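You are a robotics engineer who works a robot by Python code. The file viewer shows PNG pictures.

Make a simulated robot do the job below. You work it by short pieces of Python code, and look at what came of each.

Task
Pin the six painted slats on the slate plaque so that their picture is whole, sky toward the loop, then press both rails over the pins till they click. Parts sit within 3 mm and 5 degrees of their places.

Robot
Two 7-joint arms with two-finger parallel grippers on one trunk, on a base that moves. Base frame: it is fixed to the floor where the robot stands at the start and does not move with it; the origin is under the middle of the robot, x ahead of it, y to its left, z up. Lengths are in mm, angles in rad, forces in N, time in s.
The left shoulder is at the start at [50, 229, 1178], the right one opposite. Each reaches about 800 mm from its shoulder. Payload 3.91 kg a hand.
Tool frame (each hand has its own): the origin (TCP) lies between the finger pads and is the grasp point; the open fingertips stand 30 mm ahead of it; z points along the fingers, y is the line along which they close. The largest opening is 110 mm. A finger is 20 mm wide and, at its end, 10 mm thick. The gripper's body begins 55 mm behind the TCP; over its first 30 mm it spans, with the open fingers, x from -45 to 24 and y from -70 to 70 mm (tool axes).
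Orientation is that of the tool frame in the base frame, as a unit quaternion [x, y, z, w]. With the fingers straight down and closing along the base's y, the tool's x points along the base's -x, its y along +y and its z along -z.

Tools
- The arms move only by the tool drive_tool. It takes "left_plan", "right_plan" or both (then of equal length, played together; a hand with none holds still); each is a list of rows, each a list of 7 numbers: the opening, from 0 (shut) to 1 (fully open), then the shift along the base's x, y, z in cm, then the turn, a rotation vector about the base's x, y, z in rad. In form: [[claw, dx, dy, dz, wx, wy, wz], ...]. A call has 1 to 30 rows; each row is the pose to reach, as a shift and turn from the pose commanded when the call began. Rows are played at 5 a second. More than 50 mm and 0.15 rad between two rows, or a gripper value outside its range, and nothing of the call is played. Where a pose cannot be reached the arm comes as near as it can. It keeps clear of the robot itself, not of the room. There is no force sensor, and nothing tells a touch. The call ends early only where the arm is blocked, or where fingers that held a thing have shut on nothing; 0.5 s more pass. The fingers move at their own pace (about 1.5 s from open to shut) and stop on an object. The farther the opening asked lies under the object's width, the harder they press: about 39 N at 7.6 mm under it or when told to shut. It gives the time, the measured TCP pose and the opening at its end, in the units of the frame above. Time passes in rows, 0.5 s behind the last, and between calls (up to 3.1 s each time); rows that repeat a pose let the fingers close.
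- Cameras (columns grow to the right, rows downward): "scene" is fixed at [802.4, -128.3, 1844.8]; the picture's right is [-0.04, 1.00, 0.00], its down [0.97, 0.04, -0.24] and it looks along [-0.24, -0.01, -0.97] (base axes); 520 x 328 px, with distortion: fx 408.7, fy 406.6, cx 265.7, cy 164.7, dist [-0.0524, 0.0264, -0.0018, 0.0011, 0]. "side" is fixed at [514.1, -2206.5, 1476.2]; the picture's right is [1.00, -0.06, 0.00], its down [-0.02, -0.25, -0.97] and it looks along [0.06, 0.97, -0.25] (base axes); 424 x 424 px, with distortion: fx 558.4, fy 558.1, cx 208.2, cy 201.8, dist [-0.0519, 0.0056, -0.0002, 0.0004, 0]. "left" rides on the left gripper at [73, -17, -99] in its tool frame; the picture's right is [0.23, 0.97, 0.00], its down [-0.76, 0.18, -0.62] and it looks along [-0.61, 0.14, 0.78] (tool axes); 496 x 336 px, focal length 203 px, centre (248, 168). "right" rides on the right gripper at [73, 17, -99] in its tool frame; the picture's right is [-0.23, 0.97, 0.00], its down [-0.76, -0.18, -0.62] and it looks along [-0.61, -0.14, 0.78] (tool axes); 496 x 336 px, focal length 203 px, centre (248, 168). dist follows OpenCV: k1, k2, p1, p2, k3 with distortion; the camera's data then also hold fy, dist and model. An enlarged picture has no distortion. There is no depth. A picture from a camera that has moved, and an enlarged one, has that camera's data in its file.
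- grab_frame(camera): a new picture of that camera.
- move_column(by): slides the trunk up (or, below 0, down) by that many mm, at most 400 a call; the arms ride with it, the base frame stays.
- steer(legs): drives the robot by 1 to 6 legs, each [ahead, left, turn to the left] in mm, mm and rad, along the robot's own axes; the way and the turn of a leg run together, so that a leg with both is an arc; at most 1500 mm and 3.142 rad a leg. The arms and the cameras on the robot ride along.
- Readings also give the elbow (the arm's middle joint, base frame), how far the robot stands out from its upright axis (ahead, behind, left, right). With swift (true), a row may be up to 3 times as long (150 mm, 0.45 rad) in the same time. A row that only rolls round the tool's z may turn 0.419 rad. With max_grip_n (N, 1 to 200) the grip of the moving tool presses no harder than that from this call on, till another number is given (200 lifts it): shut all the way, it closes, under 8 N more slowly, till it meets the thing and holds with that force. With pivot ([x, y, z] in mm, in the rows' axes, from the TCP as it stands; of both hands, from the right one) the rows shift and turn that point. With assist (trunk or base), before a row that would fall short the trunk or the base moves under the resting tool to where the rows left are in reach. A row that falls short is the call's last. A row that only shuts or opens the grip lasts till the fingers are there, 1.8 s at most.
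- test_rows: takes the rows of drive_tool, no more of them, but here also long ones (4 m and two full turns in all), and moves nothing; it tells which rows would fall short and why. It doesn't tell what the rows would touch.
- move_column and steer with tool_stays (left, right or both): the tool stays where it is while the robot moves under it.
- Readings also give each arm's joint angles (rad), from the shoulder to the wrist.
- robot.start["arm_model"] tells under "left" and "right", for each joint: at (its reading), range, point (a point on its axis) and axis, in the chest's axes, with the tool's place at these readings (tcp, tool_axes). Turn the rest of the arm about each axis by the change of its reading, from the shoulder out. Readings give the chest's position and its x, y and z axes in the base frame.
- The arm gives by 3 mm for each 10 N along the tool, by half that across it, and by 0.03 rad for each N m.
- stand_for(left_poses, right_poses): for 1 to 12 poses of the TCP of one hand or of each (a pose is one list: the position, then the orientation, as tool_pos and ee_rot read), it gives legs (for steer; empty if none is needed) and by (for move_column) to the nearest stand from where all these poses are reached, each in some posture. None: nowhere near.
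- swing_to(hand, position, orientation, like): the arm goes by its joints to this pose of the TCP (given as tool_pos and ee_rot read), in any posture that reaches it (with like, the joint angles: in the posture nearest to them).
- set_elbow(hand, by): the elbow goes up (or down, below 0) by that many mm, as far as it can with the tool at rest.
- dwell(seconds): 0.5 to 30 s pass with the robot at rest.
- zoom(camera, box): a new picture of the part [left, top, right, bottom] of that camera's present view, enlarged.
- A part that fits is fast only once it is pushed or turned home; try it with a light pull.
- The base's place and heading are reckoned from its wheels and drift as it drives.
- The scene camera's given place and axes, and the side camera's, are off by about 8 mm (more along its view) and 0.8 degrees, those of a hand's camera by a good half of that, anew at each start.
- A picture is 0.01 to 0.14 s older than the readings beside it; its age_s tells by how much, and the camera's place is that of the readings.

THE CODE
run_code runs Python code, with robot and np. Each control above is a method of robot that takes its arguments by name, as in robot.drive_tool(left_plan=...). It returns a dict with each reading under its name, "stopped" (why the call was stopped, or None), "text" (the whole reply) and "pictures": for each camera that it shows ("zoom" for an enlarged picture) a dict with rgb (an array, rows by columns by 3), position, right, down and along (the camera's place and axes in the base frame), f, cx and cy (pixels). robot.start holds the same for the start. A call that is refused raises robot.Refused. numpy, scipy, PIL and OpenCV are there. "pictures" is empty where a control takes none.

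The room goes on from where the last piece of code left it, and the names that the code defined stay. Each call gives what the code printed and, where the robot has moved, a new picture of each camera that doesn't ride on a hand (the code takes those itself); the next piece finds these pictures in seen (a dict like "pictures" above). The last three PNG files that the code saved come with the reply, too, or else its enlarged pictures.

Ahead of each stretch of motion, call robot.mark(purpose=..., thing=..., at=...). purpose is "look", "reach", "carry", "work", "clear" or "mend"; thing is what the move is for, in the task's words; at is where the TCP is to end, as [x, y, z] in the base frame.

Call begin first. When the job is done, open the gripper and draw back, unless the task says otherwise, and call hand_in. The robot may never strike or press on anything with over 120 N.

Request:
begin()

```text
The code runs in /workdir/runs/start0.
time_s: 0.0
left_tool_pos: [338.5, 95.7, 1062.1]
left_ee_rot: [0.0, 1.0, -0.001, 0.0]
left_width: 110.1
left_joint angles: [2.707, 0.168, -2.527, 2.145, 2.602, -0.794, 0.922]
left_elbow: [195.1, 268.9, 1448.2]
right_tool_pos: [362.2, -206.2, 1103.7]
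right_ee_rot: [0.0, 1.0, 0.0, 0.0]
right_width: 109.8
right_joint angles: [1.449, 0.881, -1.007, 2.121, -1.382, 2.011, -1.883]
right_elbow: [259.3, -459.8, 1161.3]
trunk travel left (down, up): [-398.0, 105.0]
robot x, y, heading: [-2.6, -2.4, -0.003]
stands out: [407.0, 295.0, 335.0, 526.0]
chest position: [0.9, 0.1, 1178.3]
chest axes: [[1.0, 0.0, 0.0], [0.0, 1.0, 0.0], [0.0, 0.0, 1.0]]
at 0 s; pictures: scene, side
```

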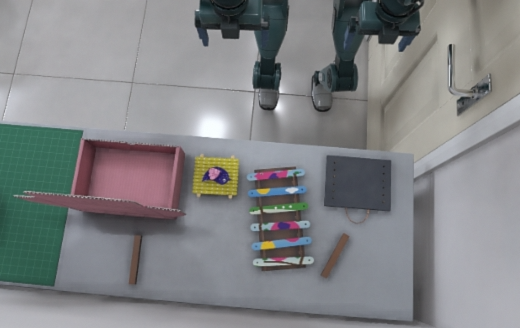

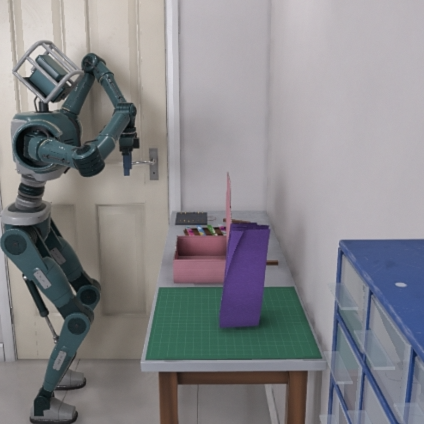

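```python
from PIL import Image
import json
print({k:v for k,v in robot.start.items() if k not in('pictures','text')})
def save(p,name):
    Image.fromarray(np.asarray(p['rgb']).astype(np.uint8)).save(name)
def meta(p): return {k:v for k,v in p.items() if k!='rgb'}
z1=robot.zoom(camera='scene',box=[235,150,335,285])['pictures']['zoom']; save(z1,'z1.png'); print(meta(z1),z1['rgb'].shape)
z2=robot.zoom(camera='scene',box=[310,140,410,240])['pictures']['zoom']; save(z2,'z2.png'); print(meta(z2),z2['rgb'].shape)
z3=robot.zoom(camera='scene',box=[180,140,255,210])['pictures']['zoom']; save(z3,'z3.png'); print(meta(z3))
```

```text
{'stopped': None, 'time_s': 0.0, 'left_tool_pos': [338.5, 95.7, 1062.1], 'left_ee_rot': [0.0, 1.0, -0.001, 0.0], 'left_width': 110.1, 'left_joint angles': [2.707, 0.168, -2.527, 2.145, 2.602, -0.794, 0.922], 'left_elbow': [195.1, 268.9, 1448.2], 'right_tool_pos': [362.2, -206.2, 1103.7], 'right_ee_rot': [0.0, 1.0, 0.0, 0.0], 'right_width': 109.8, 'right_joint angles': [1.449, 0.881, -1.007, 2.121, -1.382, 2.011, -1.883], 'right_elbow': [259.3, -459.8, 1161.3], 'trunk travel left (down, up)': [-398.0, 105.0], 'robot x, y, heading': [-2.6, -2.4, -0.003], 'stands out': [407.0, 295.0, 335.0, 526.0], 'chest position': [0.9, 0.1, 1178.3], 'chest axes': [[1.0, 0.0, 0.0], [0.0, 1.0, 0.0], [0.0, 0.0, 1.0]], 'arm_model': {'left': {'at': [2.70753, 0.16773, -2.52776, 2.14449, 2.60246, -0.79395, 0.92066], 'range': [[-1.15192, 2.96706], [-0.40143, 2.56563], [-2.56563, 2.56563], [0.03491, 2.51327], [-2.86234, 2.86234], [-2.00713, 2.00713], [-3.00197, 3.00197]], 'point': [[50.0, 164.6, 0.0], [50.0, 229.0, 0.0], [88.6, 244.5, 83.2], [194.2, 269.4, 272.2], [251.1, 211.6, 217.1], [339.2, 95.8, 74.1], [339.2, 95.8, 19.1]], 'axis': [[0.0, -1.0, 0.0], [-0.9072, 0.0, 0.4206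], [-0.4147, -0.167, -0.8945], [0.4652, 0.806, -0.3661], [-0.4318, 0.5676, 0.7009], [-0.7959, -0.6054, -0.0001], [-0.0001, 0.0, 1.0]], 'slides': [False, False, False, False, False, False, False], 'tcp': [339.2, 95.7, -115.9], 'tool_axes': [[-1.0, -0.0002, -0.0001], [-0.0002, 1.0, 0.0], [0.0001, 0.0, -1.0]]}, 'right': {'at': [1.44915, 0.88191, -1.00688, 2.12005, -1.38195, 2.00992, -1.88304], 'range': [[-1.15192, 2.96706], [-0.40143, 2.56563], [-2.56563, 2.56563], [0.03491, 2.51327], [-2.86234, 2.86234], [-2.00713, 2.00713], [-3.00197, 3.00197]], 'point': [[50.0, -164.6, 0.0], [50.0, -229.0, 0.0], [108.7, -300.8, -7.2], [259.9, -457.5, -14.9], [304.8, -382.4, 29.4], [361.5, -206.7, 116.1], [361.5, -206.7, 61.1]], 'axis': [[0.0, -1.0, 0.0], [-0.1213, 0.0, -0.9926], [0.631, -0.7719, -0.0771], [-0.3071, -0.3398, 0.8889], [0.2782, 0.8612, 0.4253], [-0.9516, 0.3074, -0.0001], [0.0001, 0.0001, -1.0]], 'slides': [False, False, False, False, False, False, False], 'tcp': [361.5, -206.7, -73.9], 'tool_axes': [[-1.0, 0.0002, -0.0001], [0.0002, 1.0, 0.0001], [0.0001, 0.0001, -1.0]]}}}
{'position': array([ 802.4, -128.3, 1844.8]), 'right': array([-0.0361,  0.9993,  0.    ]), 'down': array([ 0.971 ,  0.035 , -0.2367]), 'along': array([-0.2365, -0.0085, -0.9716]), 'f': 979.6, 'cx': 213.4, 'cy': 35.4, 'age_s': 0.024} (327, 520, 3)
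{'position': array([ 802.4, -128.3, 1844.8]), 'right': array([-0.0361,  0.9993,  0.    ]), 'down': array([ 0.971 ,  0.035 , -0.2367]), 'along': array([-0.2365, -0.0085, -0.9716]), 'f': 1322.2, 'cx': -46.9, 'cy': 80.2, 'age_s': 0.024} (327, 520, 3)
{'position': array([ 802.4, -128.3, 1844.8]), 'right': array([-0.0361,  0.9993,  0.    ]), 'down': array([ 0.971 ,  0.035 , -0.2367]), 'along': array([-0.2365, -0.0085, -0.9716]), 'f': 1894.8, 'cx': 484.3, 'cy': 115.1, 'age_s': 0.024}
at 0 s; pictures: z1.png, z2.png, z3.png
```

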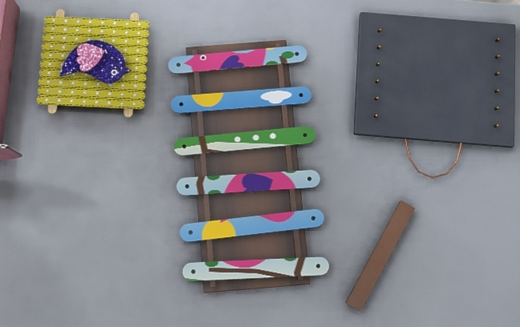

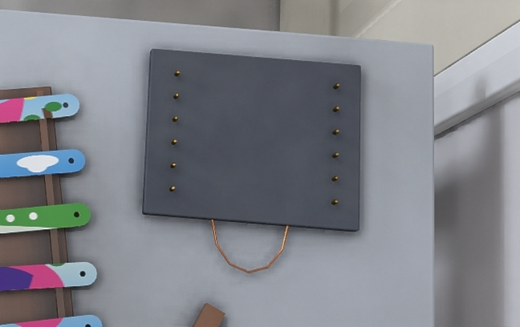

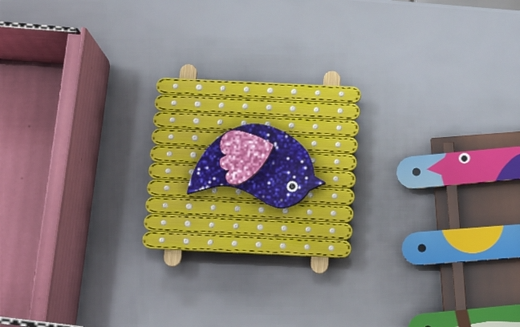

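```python
def zm(cam,box,name=None,up=2):
    p=robot.zoom(camera=cam,box=box)['pictures']['zoom']
    if name:
        im=Image.fromarray(np.asarray(p['rgb']).astype(np.uint8))
        im.resize((im.width*up,im.height*up),Image.LANCZOS).save(name)
    return p
za=zm('scene',[240,160,320,210],'z1.png')
zb=zm('scene',[240,195,320,245],'z2.png')
zc=zm('scene',[240,228,320,278],'z3.png')
for p in(za,zb,zc): print(meta(p),p['rgb'].shape)
```

```text
{'position': array([ 802.4, -128.3, 1844.8]), 'right': array([-0.0361,  0.9993,  0.    ]), 'down': array([ 0.971 ,  0.035 , -0.2367]), 'along': array([-0.2365, -0.0085, -0.9716]), 'f': 2651.0, 'cx': 167.1, 'cy': 31.0, 'age_s': 0.024} (327, 520, 3)
{'position': array([ 802.4, -128.3, 1844.8]), 'right': array([-0.0361,  0.9993,  0.    ]), 'down': array([ 0.971 ,  0.035 , -0.2367]), 'along': array([-0.2365, -0.0085, -0.9716]), 'f': 2648.2, 'cx': 166.8, 'cy': -197.7, 'age_s': 0.024} (327, 520, 3)
{'position': array([ 802.4, -128.3, 1844.8]), 'right': array([-0.0361,  0.9993,  0.    ]), 'down': array([ 0.971 ,  0.035 , -0.2367]), 'along': array([-0.2365, -0.0085, -0.9716]), 'f': 2635.6, 'cx': 167.3, 'cy': -411.4, 'age_s': 0.024} (327, 520, 3)
at 0 s; pictures: z1.png, z2.png, z3.png
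```

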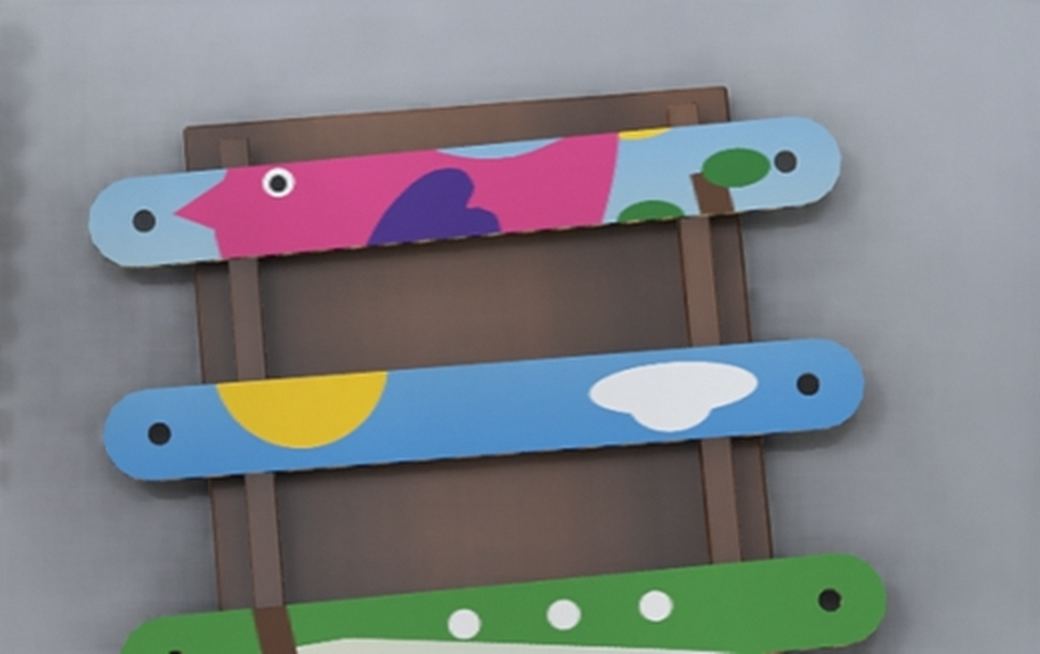

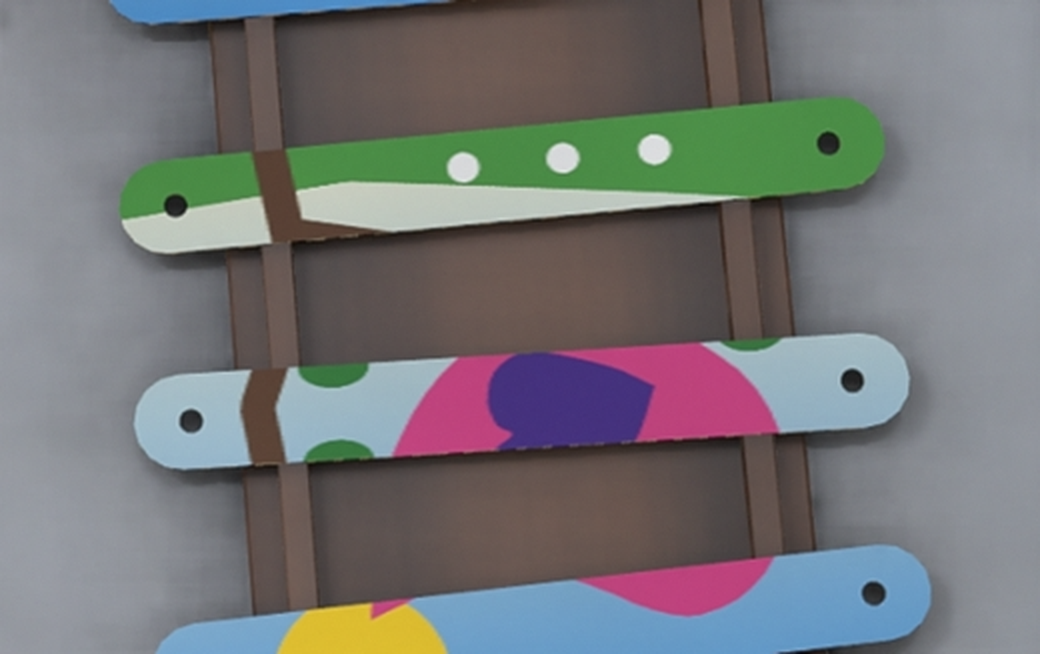

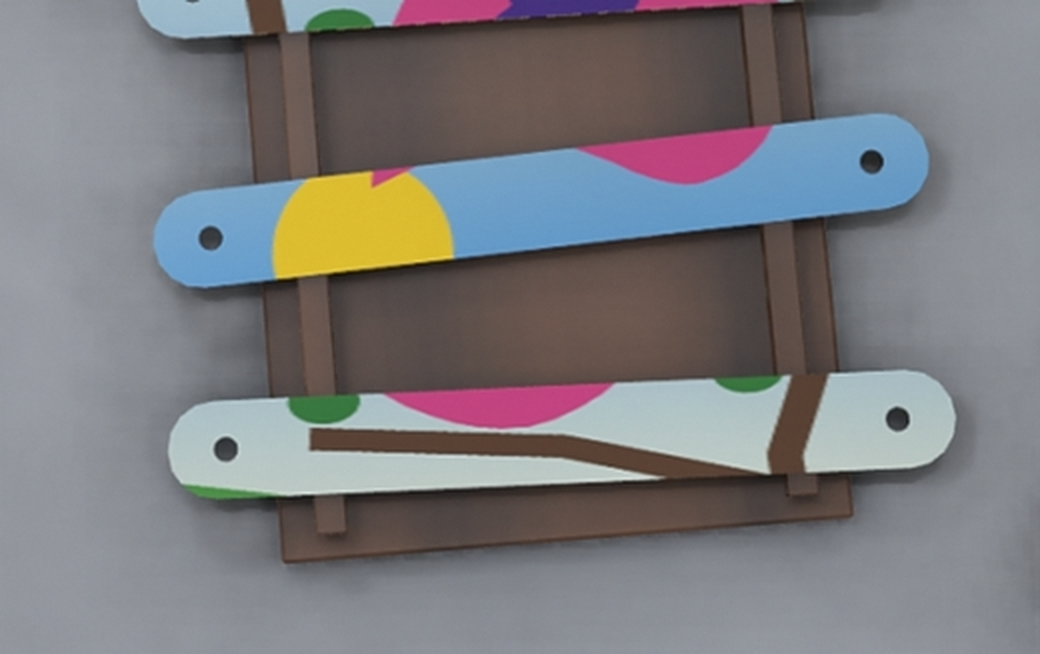

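```python
zr1=zm('scene',[300,228,380,284],'z1.png')
zr2=zm('scene',[95,228,175,290],'z2.png')
zs=zm('side',[165,195,240,255],'z3.png')
for p in(zr1,zr2,zs): print(meta(p),p['rgb'].shape)
```

```text
{'position': array([ 802.4, -128.3, 1844.8]), 'right': array([-0.0361,  0.9993,  0.    ]), 'down': array([ 0.971 ,  0.035 , -0.2367]), 'along': array([-0.2365, -0.0085, -0.9716]), 'f': 2336.3, 'cx': -167.7, 'cy': -364.7, 'age_s': 0.024} (327, 520, 3)
{'position': array([ 802.4, -128.3, 1844.8]), 'right': array([-0.0361,  0.9993,  0.    ]), 'down': array([ 0.971 ,  0.035 , -0.2367]), 'along': array([-0.2365, -0.0085, -0.9716]), 'f': 2089.7, 'cx': 936.1, 'cy': -327.1, 'age_s': 0.024} (327, 520, 3)
{'position': array([  514.1, -2206.5,  1476.2]), 'right': array([ 0.998 , -0.0633,  0.    ]), 'down': array([-0.0156, -0.2467, -0.969 ]), 'along': array([ 0.0613,  0.967 , -0.2472]), 'f': 3156.2, 'cx': 244.1, 'cy': 80.5, 'age_s': 0.031} (424, 424, 3)
at 0 s; pictures: z1.png, z2.png, z3.png
```

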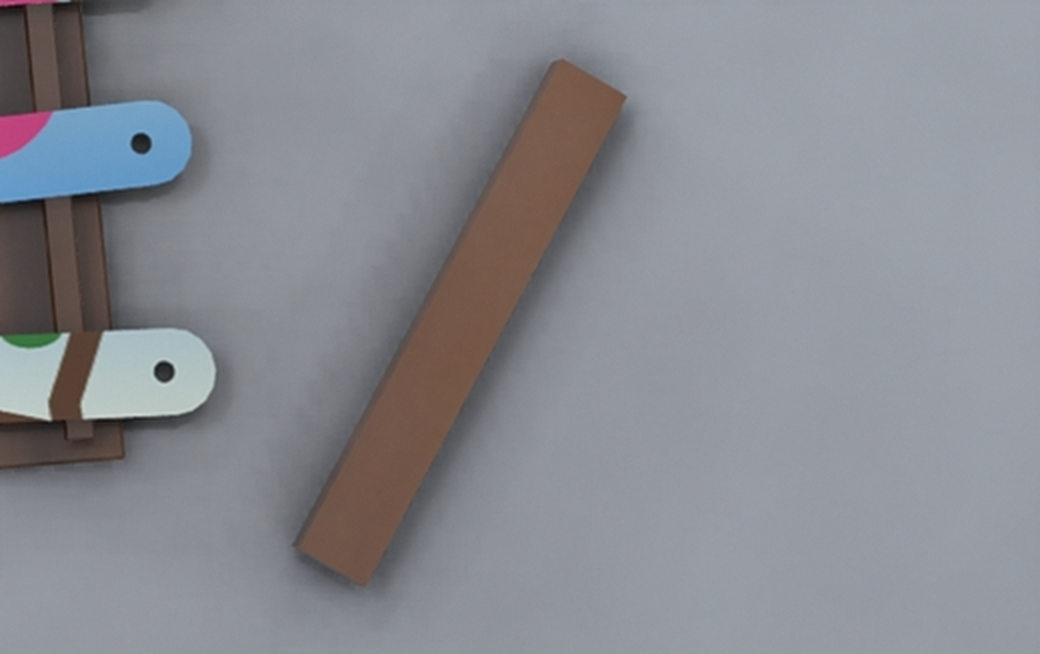

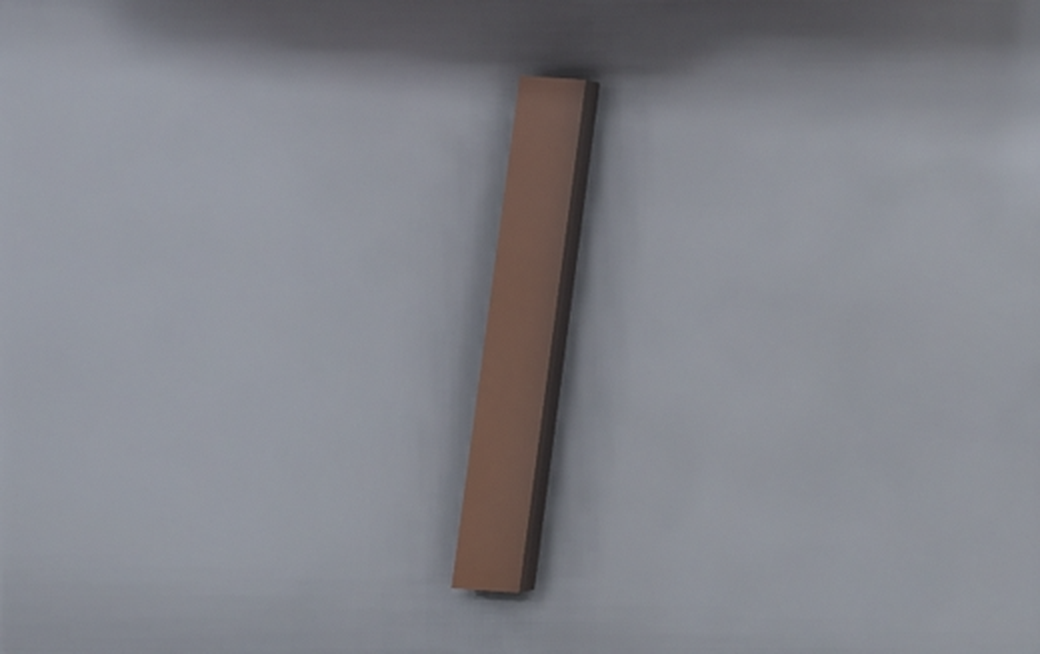

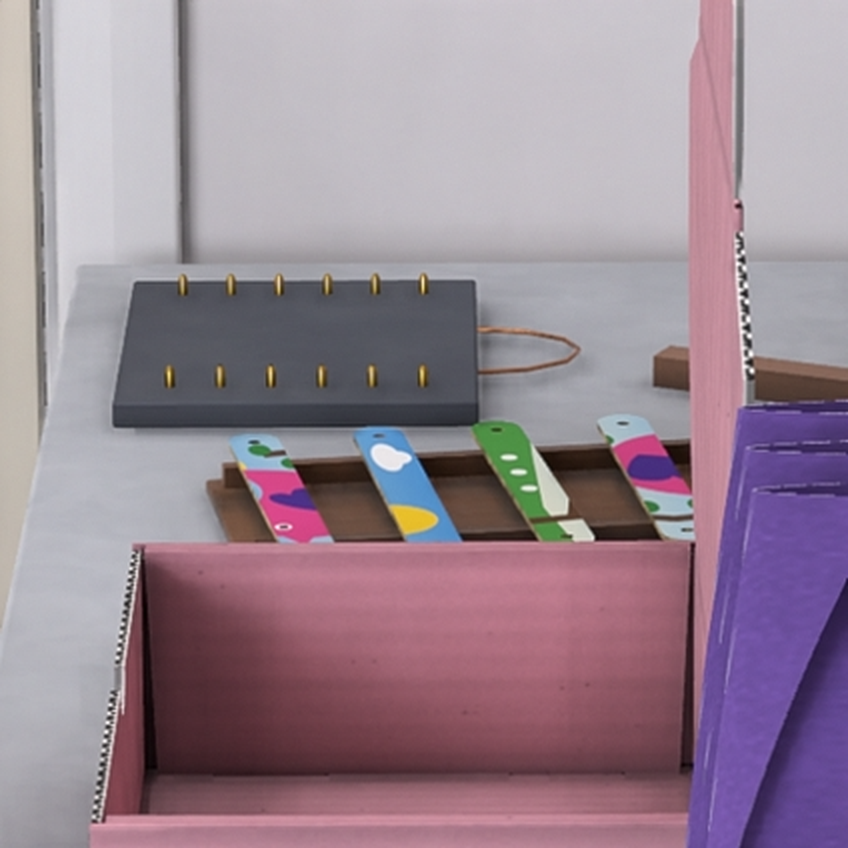

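```python
def gf(cam,name=None,up=2):
    p=robot.grab_frame(camera=cam)['pictures'][cam]
    if name:
        im=Image.fromarray(np.asarray(p['rgb']).astype(np.uint8))
        im.resize((im.width*up,im.height*up),Image.LANCZOS).save(name)
    return p
l0=gf('left','z1.png'); r0=gf('right','z2.png')
zp=zm('scene',[315,150,400,215],'z3.png')
for p in(l0,r0,zp): print(meta(p),p['rgb'].shape)
```

```text
{'position': array([ 264.8,   78.3, 1159.7]), 'right': array([-0.2271,  0.9739, -0.001 ]), 'down': array([0.7605, 0.1779, 0.6245]), 'along': array([ 0.6083,  0.1411, -0.7811]), 'f': 203.2, 'cx': 248.0, 'cy': 168.0, 'age_s': 0.013} (336, 496, 3)
{'position': array([ 289.3, -189.1, 1204.5]), 'right': array([ 0.2274,  0.9738, -0.001 ]), 'down': array([ 0.7619, -0.1773,  0.623 ]), 'along': array([ 0.6065, -0.1423, -0.7823]), 'f': 203.2, 'cx': 248.0, 'cy': 168.0, 'age_s': 0.04} (336, 496, 3)
{'position': array([ 802.4, -128.3, 1844.8]), 'right': array([-0.0361,  0.9993,  0.    ]), 'down': array([ 0.971 ,  0.035 , -0.2367]), 'along': array([-0.2365, -0.0085, -0.9716]), 'f': 2036.0, 'cx': -199.2, 'cy': 73.6, 'age_s': 0.024} (327, 520, 3)
at 0 s; pictures: z1.png, z2.png, z3.png
```

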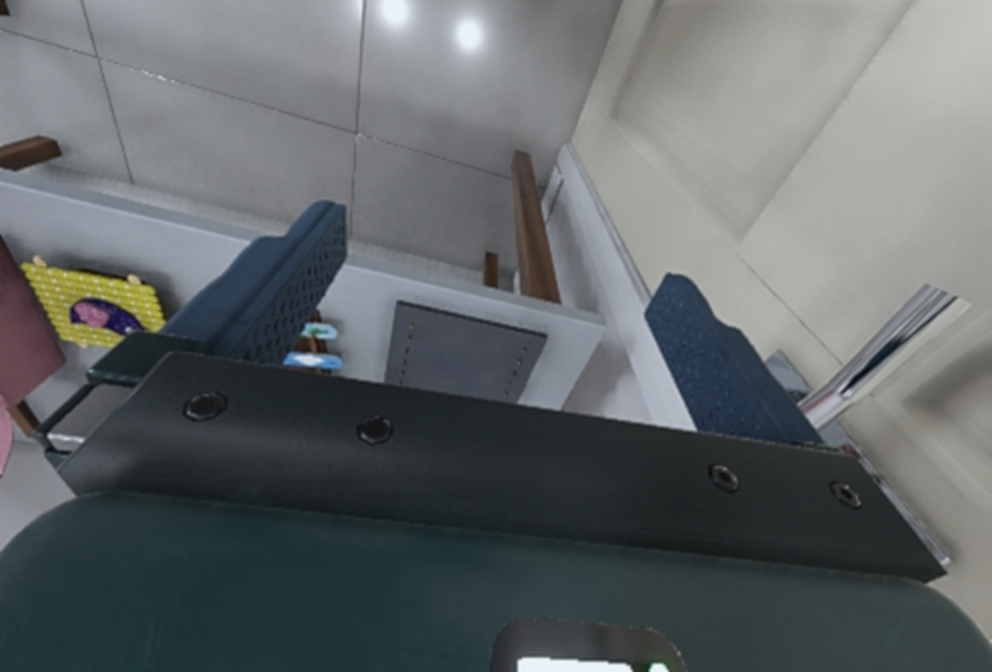

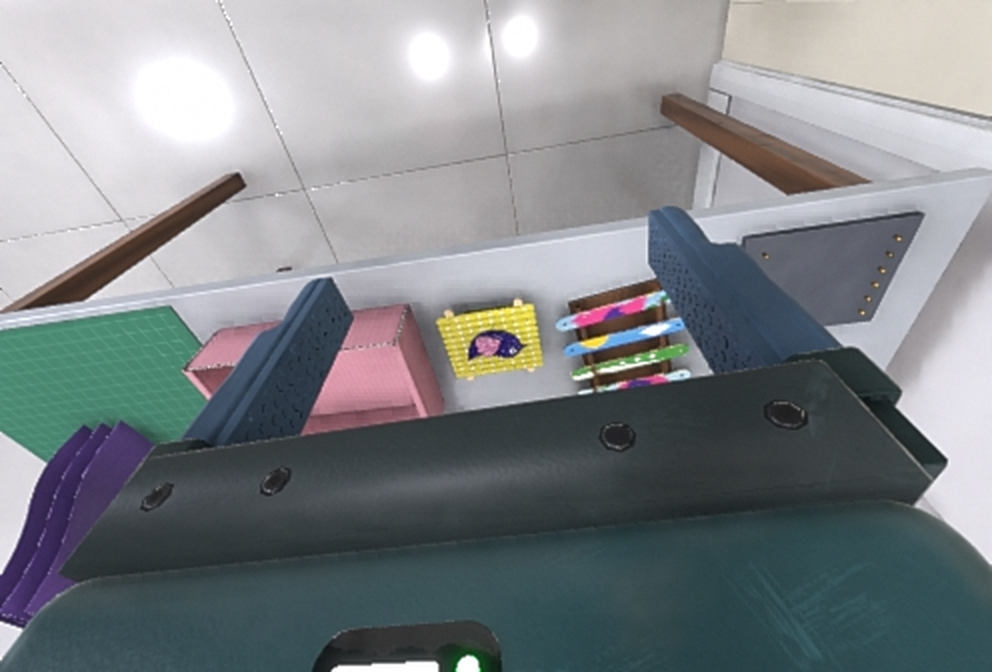

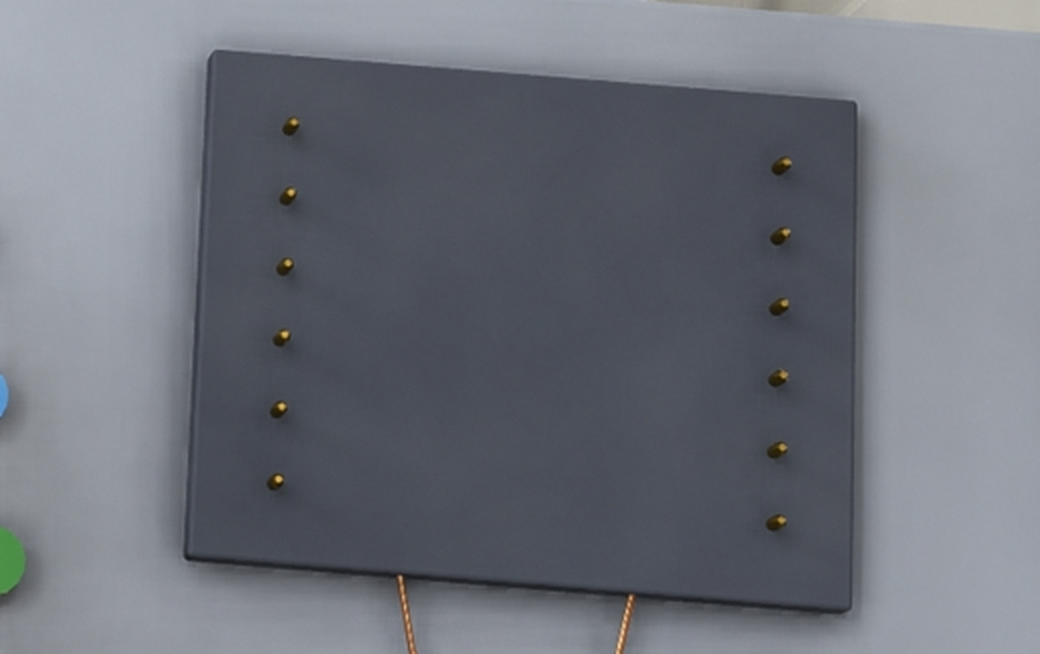

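```python
zl=zm('left',[185,140,285,208],'z1.png')
zrp=zm('right',[365,100,470,170],'z2.png')
zrs=zm('right',[265,135,360,200],'z3.png')
for p in(zl,zrp,zrs): print(meta(p),p['rgb'].shape)
def ray(p,u,v):
    d=np.array(p['along'])+np.array(p['right'])*(u-p['cx'])/p['f']+np.array(p['down'])*(v-p['cy'])/p['f']
    return np.array(p['position'],float),d/np.linalg.norm(d)
def onz(p,u,v,z):
    o,d=ray(p,u,v); return o+d*(z-o[2])/d[2]
def proj(p,X):
    d=np.array(X,float)-p['position']; z=d@p['along']
    return np.stack([p['cx']+p['f']*(d@p['right'])/z,p['cy']+p['f']*(d@p['down'])/z],-1)
def tri(obs):
    A=np.zeros((3,3));b=np.zeros(3)
    for p,u,v in obs:
        o,d=ray(p,u,v);M=np.eye(3)-np.outer(d,d);A+=M;b+=M@o
    X=np.linalg.solve(A,b)
    return X,[round(float(np.linalg.norm(np.cross(X-ray(*o)[0],ray(*o)[1]))),2) for o in obs]
np.set_printoptions(precision=2,suppress=True,linewidth=160)
print(tri([(zp,293/2,122/2),(zs,169/2,366/2)]))
print(tri([(zp,278/2,479/2),(zs,423/2,366/2)]))
print(tri([(zp,786/2,162/2),(zs,182/2,275/2)]))
print(tri([(zp,781/2,520/2),(zs,423/2,274/2)]))
```

```text
{'position': array([ 264.8,   78.3, 1159.7]), 'right': array([-0.2271,  0.9739, -0.001 ]), 'down': array([0.7605, 0.1779, 0.6245]), 'along': array([ 0.6083,  0.1411, -0.7811]), 'f': 1004.2, 'cx': 312.2, 'cy': 138.4, 'age_s': 0.013} (336, 496, 3)
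{'position': array([ 289.3, -189.1, 1204.5]), 'right': array([ 0.2274,  0.9738, -0.001 ]), 'down': array([ 0.7619, -0.1773,  0.623 ]), 'along': array([ 0.6065, -0.1423, -0.7823]), 'f': 960.0, 'cx': -552.7, 'cy': 323.9, 'age_s': 0.04} (336, 496, 3)
{'position': array([ 289.3, -189.1, 1204.5]), 'right': array([ 0.2274,  0.9738, -0.001 ]), 'down': array([ 0.7619, -0.1773,  0.623 ]), 'along': array([ 0.6065, -0.1423, -0.7823]), 'f': 1050.6, 'cx': -85.4, 'cy': 170.6, 'age_s': 0.04} (336, 496, 3)
(array([539.56,  41.1 , 824.85]), [1.39, 1.39])
(array([633.14,  36.94, 824.52]), [1.03, 1.03])
(array([546.06, 167.88, 825.03]), [1.0, 1.0])
(array([639.5 , 163.48, 825.17]), [0.64, 0.64])
at 0 s; pictures: z1.png, z2.png, z3.png
```

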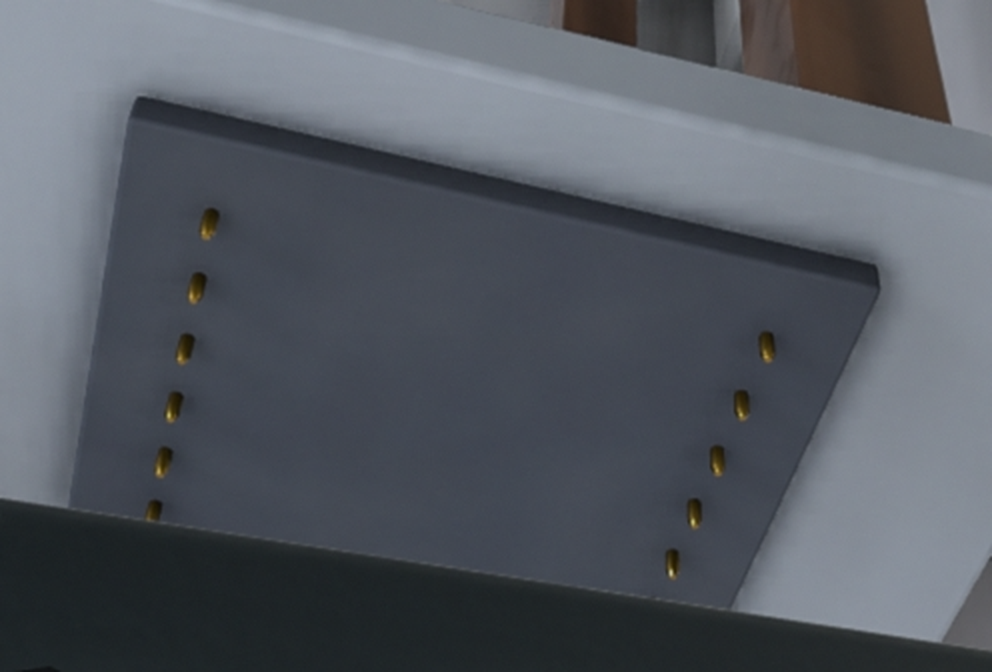

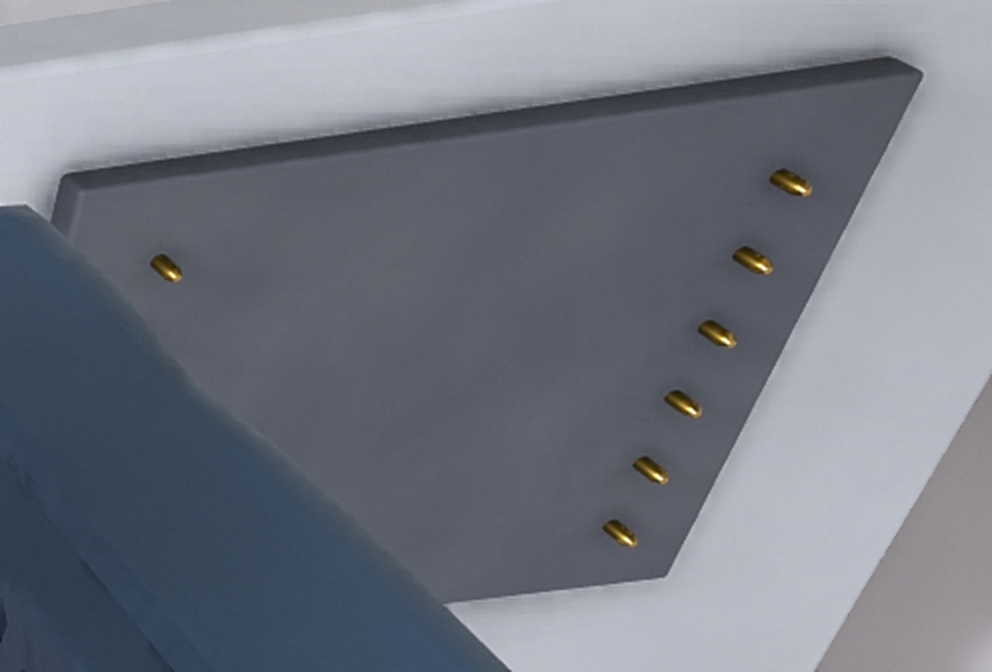

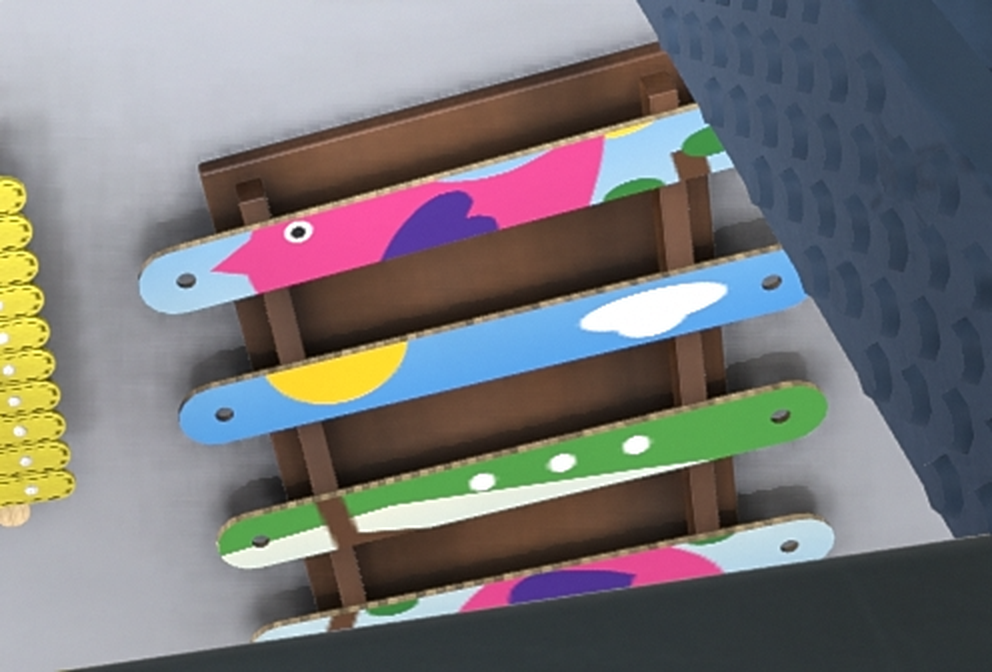

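```python
s1=zm('side',[130,140,330,340],'z1.png')
s2=zm('scene',[0,110,220,300],'z2.png')
s3=zm('side',[0,20,220,240],'z3.png')
for p in(s1,s2,s3): print(meta(p),p['rgb'].shape)
```

```text
{'position': array([  514.1, -2206.5,  1476.2]), 'right': array([ 1.  , -0.06,  0.  ]), 'down': array([-0.02, -0.25, -0.97]), 'along': array([ 0.06,  0.97, -0.25]), 'f': 1177.5, 'cx': 165.6, 'cy': 130.6, 'age_s': 0.031} (424, 424, 3)
{'position': array([ 802.4, -128.3, 1844.8]), 'right': array([-0.04,  1.  ,  0.  ]), 'down': array([ 0.97,  0.04, -0.24]), 'along': array([-0.24, -0.01, -0.97]), 'f': 684.5, 'cx': 458.4, 'cy': 93.3, 'age_s': 0.024} (327, 520, 3)
{'position': array([  514.1, -2206.5,  1476.2]), 'right': array([ 1.  , -0.06,  0.  ]), 'down': array([-0.02, -0.25, -0.97]), 'along': array([ 0.06,  0.97, -0.25]), 'f': 1062.6, 'cx': 401.4, 'cy': 350.6, 'age_s': 0.031} (424, 424, 3)
at 0 s; pictures: z1.png, z2.png, z3.png
```

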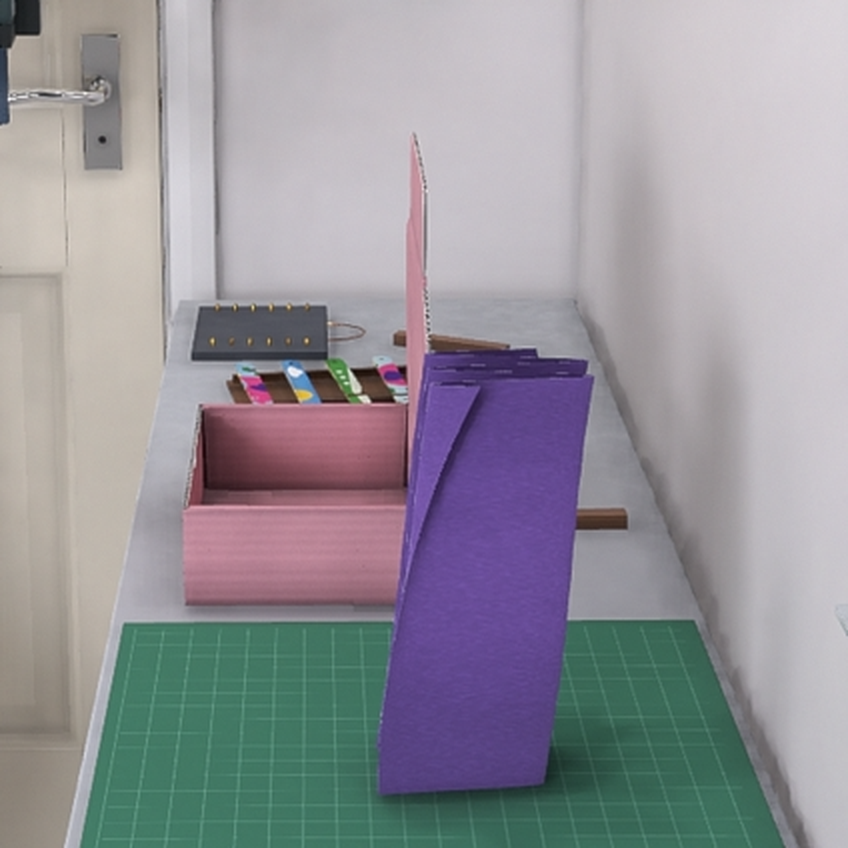

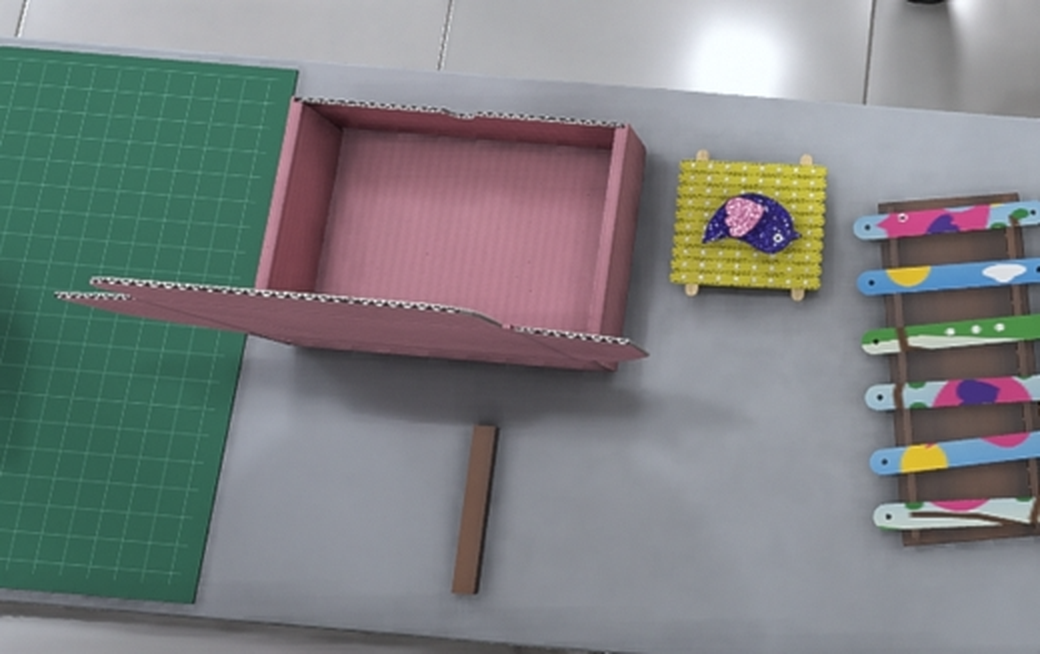

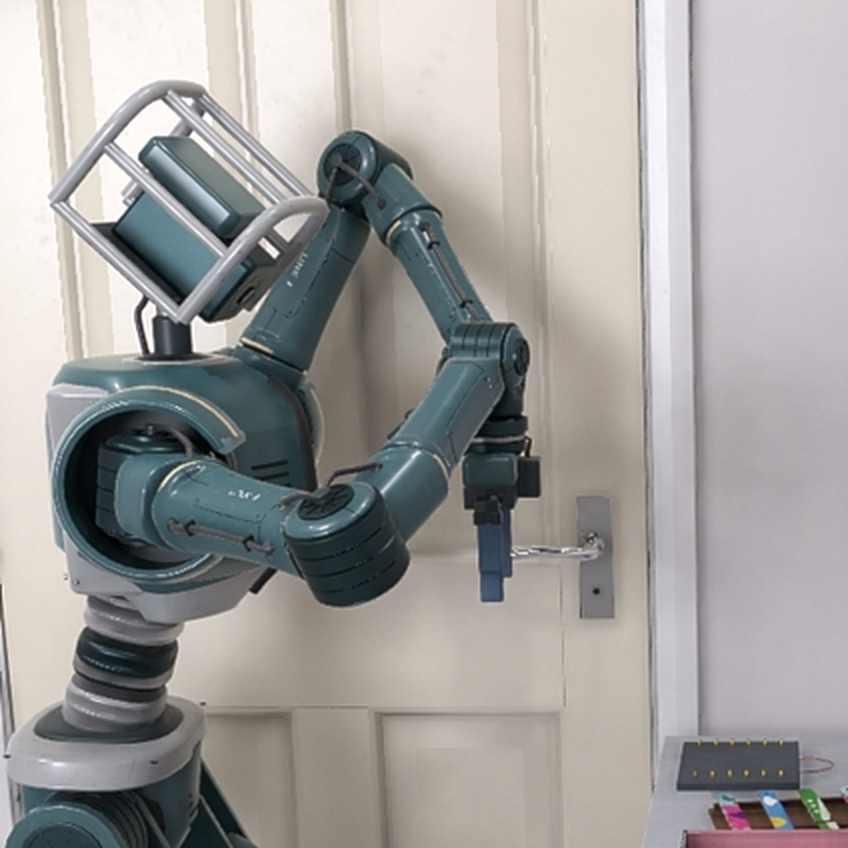

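```python
import cv2
from scipy.spatial.transform import Rotation as Rot
from scipy.optimize import least_squares
sc=robot.start['pictures']['scene']; sd=robot.start['pictures']['side']
print(meta(sc))
def undist(p,u,v):
    K=np.array([[p['f'],0,p['cx']],[0,p['fy'],p['cy']],[0,0,1]])
    n=cv2.undistortPoints(np.array([[[u,v]]],float),K,np.array(p['dist'],float))[0,0]
    return p['cx']+p['f']*n[0],p['cy']+p['f']*n[1]
print('pin L0',tri([(zl,208/2,238/2),(zrp,180/2,280/2)]))
print('pin R0',tri([(zl,769/2,361/2),(zrp,811/2,191/2)]))
print('pin R4',tri([(zl,673/2,578/2),(zrp,668/2,480/2)]))
print('lid top (+y end)',tri([(s2,462/2,312/2),(s1,415/2,133/2)]))
print('lid top (-y end)',tri([(s2,93/2,281/2),(s1,427/2,190/2)]))
print('rail2 far end',tri([(zr2,452/2,588/2),(s1,627/2,517/2)]))
print('rail1 near end',tri([(zr1,560/2,59/2),(zs,653/2,358/2)]), tri([(zr1,552/2,66/2),(zs,653/2,388/2)]))
print('handle root',tri([(sc,*undist(sc,475,93)),(s3,598/2,545/2)]))
print('handle knee',onz(sc,*undist(sc,452,90),1050), onz(sc,*undist(sc,451,45),1050))
print('table corners',tri([(sc,*undist(sc,414,155)),(s1,180/2,300/2)]),tri([(sc,*undist(sc,413,321)),(s1,577/2,299/2)]))
print('box corner',tri([(s2,630/2,125/2),(s1,201/2,405/2)]),tri([(s2,292/2,99/2),(s1,184/2,508/2)]))
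print('door at floor',onz(sc,*undist(sc,368,60),0),onz(sc,*undist(sc,368,130),0))
print('toes',onz(sc,*undist(sc,268,110),30),onz(sc,*undist(sc,322,112),30))
print('flap',onz(s2,648/2,354/2,950),onz(s2,630/2,340/2,1030))
for z in(817,):
  print('rail1',[onz(zr1,u/2,v/2,z) for u,v in[(560,59),(627,96),(366,587),(298,547)]])
  print('rail2',[onz(zr2,u/2,v/2,z) for u,v in[(520,76),(586,80),(520,593),(452,588)]])
  H={'A':(za,(144,221),(785,161)),'B':(za,(159,433),(808,384)),'C':(zb,(175,206),(828,143)),'D':(zb,(190,420),(852,380)),'E':(zc,(210,238),(871,161)),'F':(zc,(226,449),(897,419))}
  for k,(p,a,b) in H.items():
    A=onz(p,a[0]/2,a[1]/2,822);B=onz(p,b[0]/2,b[1]/2,822);print(k,A,B,np.linalg.norm(A-B),np.degrees(np.arctan2(*(B-A)[1::-1])))
print(robot.start['text'])
```

```text
{'position': array([ 802.4, -128.3, 1844.8]), 'right': array([-0.04,  1.  ,  0.  ]), 'down': array([ 0.97,  0.04, -0.24]), 'along': array([-0.24, -0.01, -0.97]), 'f': 408.7, 'cx': 265.7, 'cy': 164.7, 'fy': 406.6, 'dist': array([-0.05,  0.03, -0.  ,  0.  ,  0.  ]), 'model': 'radial', 'age_s': 0.024}
pin L0 (array([556.43,  49.89, 804.62]), [3.72, 3.72])
pin R0 (array([564.84, 182.97, 803.41]), [4.4, 4.4])
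pin R4 (array([645.07, 179.7 , 800.84]), [4.26, 4.26])
lid top (+y end) (array([ 699.59, -376.84, 1112.15]), [2.81, 2.81])
lid top (-y end) (array([ 689.06, -579.21, 1110.99]), [3.54, 3.54])
rail2 far end (array([ 863.2 , -461.04,  816.45]), [2.76, 2.76])
rail1 near end (array([720.83,  63.48, 818.45]), [0.82, 0.82]) (array([721.22,  63.97, 806.54]), [1.09, 1.09])
handle root (array([ 427.76,  312.53, 1029.3 ]), [0.7, 0.7])
handle knee [ 431.65  252.64 1050.  ] [ 324.77  258.82 1050.  ]
table corners (array([507.71, 253.85, 806.18]), [1.4, 1.4]) (array([931.91, 232.37, 806.1 ]), [3.44, 3.44])
box corner (array([ 526.31, -348.58,  879.81]), [2.24, 2.24]) (array([ 513.72, -598.52,  881.64]), [4.38, 4.38])
door at floor [-203.9   345.19    0.  ] [165.36 335.6    0.  ]
toes [  92.98 -142.98   30.  ] [ 93.76 112.27  30.  ]
flap [ 703.42 -307.55  950.  ] [ 704.33 -302.94 1030.  ]
rail1 [array([721.54,  63.64, 817.  ]), array([728.96,  78.09, 817.  ]), array([833.72,  21.54, 817.  ]), array([826.06,   7.11, 817.  ])]
rail2 [array([ 746.42, -458.77,  817.  ]), array([ 746.8 , -442.65,  817.  ]), array([ 866.44, -445.22,  817.  ]), array([ 865.89, -461.38,  817.  ])]
A [ 587.03 -173.55  822.  ] [570.35 -47.49 822.  ] 127.16309148166258 97.5370515438074
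B [ 629.17 -168.74  822.  ] [614.89 -42.28 822.  ] 127.26756158824975 96.44114326274573
C [ 674.19 -163.59  822.  ] [657.39 -37.55 822.  ] 127.15037635349967 97.59225852098827
D [ 715.11 -158.95  822.  ] [702.91 -32.31 822.  ] 127.2197172089563 95.50083010228363
E [ 762.02 -153.47  822.  ] [743.04 -27.89 822.  ] 127.00245330630388 98.59379381613809
F [ 800.93 -148.82  822.  ] [790.85 -22.41 822.  ] 126.8173931880593 94.55829530373659
time_s: 0.0
left_tool_pos: [338.5, 95.7, 1062.1]
left_ee_rot: [0.0, 1.0, -0.001, 0.0]
left_width: 110.1
left_joint angles: [2.707, 0.168, -2.527, 2.145, 2.602, -0.794, 0.922]
left_elbow: [195.1, 268.9, 1448.2]
right_tool_pos: [362.2, -206.2, 1103.7]
right_ee_rot: [0.0, 1.0, 0.0, 0.0]
right_width: 109.8
right_joint angles: [1.449, 0.881, -1.007, 2.121, -1.382, 2.011, -1.883]
right_elbow: [259.3, -459.8, 1161.3]
trunk travel left (down, up): [-398.0, 105.0]
robot x, y, heading: [-2.6, -2.4, -0.003]
stands out: [407.0, 295.0, 335.0, 526.0]
chest position: [0.9, 0.1, 1178.3]
chest axes: [[1.0, 0.0, 0.0], [0.0, 1.0, 0.0], [0.0, 0.0, 1.0]]
at 0 s; pictures: none, as the robot has not moved
```

```python
AM=robot.start['arm_model']
def fk(side,q):
    m=AM[side];R=np.eye(3);t=np.zeros(3);pts=[]
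    for i in range(7):
        p=np.array(m['point'][i]);a=np.array(m['axis'][i]);a=a/np.linalg.norm(a)
        pts.append(R@p+t)
        Ri=Rot.from_rotvec(a*(q[i]-m['at'][i])).as_matrix()
        t=t+R@(p-Ri@p);R=R@Ri
    return R@np.array(m['tcp'])+t,R@np.array(m['tool_axes']).T,np.array(pts)
for s in('left','right'):
    print(s,fk(s,np.zeros(7)))
def Rdown(yaw): return Rot.from_rotvec([0,0,yaw])*Rot.from_quat([0,1,0,0])
def pose(x,y,z,yaw): return [x,y,z]+list(Rdown(yaw).as_quat())
L=[pose(550,110,845,-1.62),pose(650,105,845,-1.62),pose(590,-105,845,1.7),pose(810,-80,845,1.65),pose(770,-80,845,-1.45),pose(790,50,835,-0.5)]
Rr=[pose(815,-445,835,0),pose(600,45,845,-0.05)]
print(robot.stand_for(left_poses=L)['text'])
print(robot.stand_for(left_poses=L,right_poses=Rr)['text'])
print(robot.test_rows(left_plan=[[0.4,10,0,-10,0,0,-1.45]]))
```

```text
left (array([  49.89,  228.89, -800.04]), array([[-1., -0., -0.],
       [-0.,  1.,  0.],
       [ 0.,  0., -1.]]), array([[  50.  ,  164.6 ,    0.  ],
       [  50.  ,  229.  ,    0.  ],
       [  49.97,  228.97,  -93.02],
       [  69.92,  228.99, -310.03],
       [  49.96,  228.95, -406.03],
       [  49.94,  228.97, -610.04],
       [  49.93,  228.97, -665.04]]))
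right (array([  50.11, -229.09, -799.96]), array([[-1.,  0.,  0.],
       [ 0.,  1., -0.],
       [-0., -0., -1.]]), array([[  50.  , -164.6 ,    0.  ],
       [  50.  , -229.  ,    0.  ],
       [  49.98, -228.99,  -93.02],
       [  70.04, -228.95, -309.98],
       [  50.03, -229.02, -406.  ],
       [  50.1 , -229.07, -609.96],
       [  50.11, -229.07, -664.96]]))
legs: [[300.0, -225.0, 0.0]]
by: 0.0
legs: [[300.0, -75.0, 0.0]]
by: 0.0
{'stopped': None, 'text': 'every row is in reach', 'every row is in reach': '', 'pictures': {}}
at 0 s; pictures: scene, side
```

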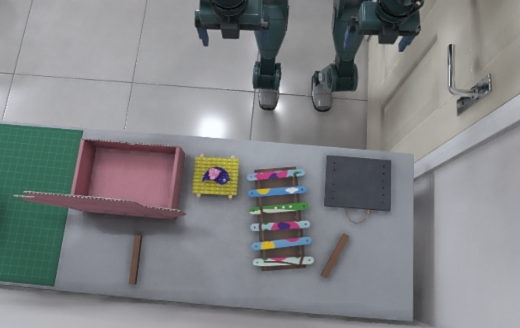

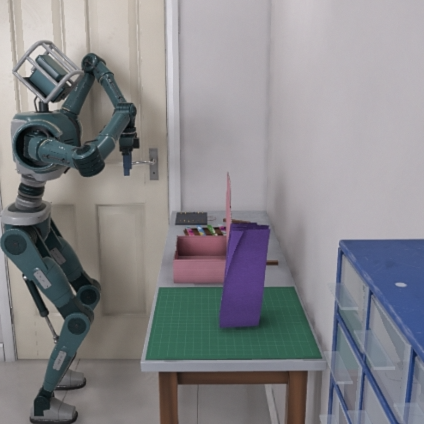

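```python
LIM=np.array(AM['left']['range'])
def ik(side,chest,p,R,q0,elb=None,w=0.02,heading=0):
    Rc=Rot.from_rotvec([0,0,heading]).as_matrix()
    pc=Rc.T@(np.array(p,float)-chest);Rm=Rc.T@R.as_matrix()
    def res(q):
        t,A,pts=fk(side,q)
        r=[t-pc,200*Rot.from_matrix(A@Rm.T).as_rotvec()]
        if elb is None: r.append(0.5*(q-q0))
        else: r.append(w*(pts[3]-Rc.T@(np.array(elb)-chest)))
        return np.concatenate(r)
    s=least_squares(res,np.clip(q0,LIM[:,0]+.021,LIM[:,1]-.021),bounds=(LIM[:,0]+.02,LIM[:,1]-.02))
    t,A,pts=fk(side,s.x)
    return s.x,np.linalg.norm(s.fun[:6]),pts@Rc.T+chest
def simpath(side,chest,q,wps,n=6,heading=0):
    out=[]
    for a,b in zip(wps[:-1],wps[1:]):
        a=np.array(a,float);b=np.array(b,float);em=0
        for s in np.linspace(0,1,n+1)[1:]:
            c=a+(b-a)*s
            q,e,pts=ik(side,chest,c[:3],Rdown(c[3]),q,heading=heading);em=max(em,e)
        print(b,'q',q,'err %.1f'%em,'elbow',pts[3].round(0))
    return q
qL=np.array(AM['left']['at']);qR=np.array(AM['right']['at'])
chest=np.array([310,-220,1260.])
p0=list(fk('left',qL)[0]+chest)+[0]
simpath('left',chest,qL,[p0,[630,-100,845,-1.45],[645,105,845,-1.62],[760,-85,845,-1.42],[625,105,845,-1.62],[585,-105,845,1.7],[605,105,845,-1.62],[805,-80,845,1.65],[550,110,845,-1.62],[785,50,835,-.5],[600,170,845,-0.05]])
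# lid cloud
def lidpts():
    P=[]
    for y in np.arange(-650,-300,8):
        top=1112 if -580<=y<=-372 else 1045
        for z in np.arange(810,top+1,6): P.append([700+(y+377)*0.05,y,z])
    return np.array(P)
LID=lidpts()
def segd(P,a,b):
    t=np.clip((P-a)@(b-a)/((b-a)@(b-a)),0,1);return np.linalg.norm(P-a-t[:,None]*(b-a),axis=1).min()
def best_elbow(S,W):
    d=np.linalg.norm(W-S)
    if d>608: return None
    u=(W-S)/d;a=(310.6**2-300.7**2+d*d)/(2*d);r=np.sqrt(310.6**2-a*a)
    up=np.array([0,0,1.])-u*u[2];up/=np.linalg.norm(up);sdv=np.cross(up,u)
    o=[(round(segd(LID,S+a*u+r*(np.cos(t)*up+np.sin(t)*sdv),W))) for t in np.radians([-40,-20,0,20,40,60])]
    return round(d),o
for bx,by,h in[(310,-220,0),(340,-220,0),(310,-100,0),(340,-100,0),(310,-220,.3),(310,-150,.3),(300,-220,.5),(300,-150,.5)]:
  for cz in(1178,1230,1280):
    S=np.array([bx,by,cz])+Rot.from_rotvec([0,0,h]).apply([50,-229,0])
    print(bx,by,h,cz,best_elbow(S,np.array([806,-452,1030.])),round(np.linalg.norm(S-[586,39,1042])))
```

```text
[ 630.   -100.    845.     -1.45] q [ 1.67  0.27 -2.55  1.98  1.19 -0.68  0.4 ] err 0.0 elbow [ 662.   80. 1274.]
[645.   105.   845.    -1.62] q [ 1.67  1.02 -2.55  1.95  1.21 -0.74 -0.56] err 0.0 elbow [ 532.  268. 1261.]
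[760.   -85.   845.    -1.42] q [ 1.5   0.41 -2.23  1.53  1.52 -0.88 -0.26] err 0.0 elbow [ 649.  118. 1227.]
[625.   105.   845.    -1.62] q [ 1.66  1.07 -2.55  2.01  1.13 -0.76 -0.52] err 0.0 elbow [ 518.  276. 1258.]
[ 585.  -105.   845.     1.7] q [ 0.49  0.64 -1.24  2.1   0.66 -1.63  2.98] err 0.0 elbow [ 488.  180. 1034.]
[605.   105.   845.    -1.62] q [ 0.92  1.29 -1.67  2.07  1.01 -1.05 -0.68] err 0.0 elbow [ 442.  301. 1194.]
[805.   -80.   845.     1.65] q [ 0.87  0.43 -1.18  1.32  0.95 -1.46  2.45] err 0.0 elbow [ 586.  121. 1079.]
[550.   110.   845.    -1.62] q [ 0.83  1.4  -1.71  2.2   0.87 -0.99 -0.59] err 0.0 elbow [ 411.  311. 1210.]
[785.   50.  835.   -0.5] q [ 0.99  0.78 -1.45  1.43  1.2  -1.22  0.19] err 0.0 elbow [ 557.  213. 1134.]
[600.   170.   845.    -0.05] q [ 0.76  1.43 -1.51  1.99  1.11 -0.96  0.66] err 0.0 elbow [ 405.  313. 1214.]
310 -220 0 1178 (470, [38, 50, 53, 48, 34, 18]) 555
310 -220 0 1230 (489, [45, 56, 59, 54, 41, 21]) 570
310 -220 0 1280 (511, [49, 59, 62, 57, 45, 25]) 588
340 -220 0 1178 (442, [50, 61, 64, 59, 45, 30]) 543
340 -220 0 1230 (462, [57, 68, 71, 66, 53, 33]) 558
340 -220 0 1280 (485, [61, 72, 74, 70, 57, 36]) 577
310 -100 0 1178 (486, [22, 39, 47, 48, 42, 44]) 453
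310 -100 0 1230 (504, [29, 45, 53, 54, 47, 42]) 471
310 -100 0 1280 (526, [34, 48, 55, 56, 50, 40]) 493
340 -100 0 1178 (458, [31, 49, 59, 61, 56, 57]) 439
340 -100 0 1230 (478, [39, 56, 65, 67, 62, 56]) 457
340 -100 0 1280 (501, [44, 60, 68, 70, 64, 55]) 480
310 -220 0.3 1178 (409, [59, 72, 76, 73, 62, 51]) 509
310 -220 0.3 1230 (431, [67, 79, 83, 80, 69, 54]) 525
310 -220 0.3 1280 (456, [71, 83, 87, 84, 74, 56]) 545
310 -150 0.3 1178 (420, [46, 64, 73, 75, 70, 68]) 446
310 -150 0.3 1230 (441, [54, 71, 80, 82, 76, 68]) 464
310 -150 0.3 1280 (466, [59, 75, 83, 85, 79, 68]) 487
300 -220 0.5 1178 (386, [63, 78, 84, 84, 76, 69]) 475
300 -220 0.5 1230 (409, [71, 85, 91, 91, 83, 72]) 493
300 -220 0.5 1280 (436, [76, 89, 95, 95, 87, 73]) 514
300 -150 0.5 1178 (402, [48, 69, 80, 85, 83, 83]) 412
300 -150 0.5 1230 (424, [57, 76, 87, 91, 89, 84]) 432
300 -150 0.5 1280 (450, [62, 80, 90, 94, 92, 84]) 456
at 0 s; pictures: none, as the robot has not moved
```

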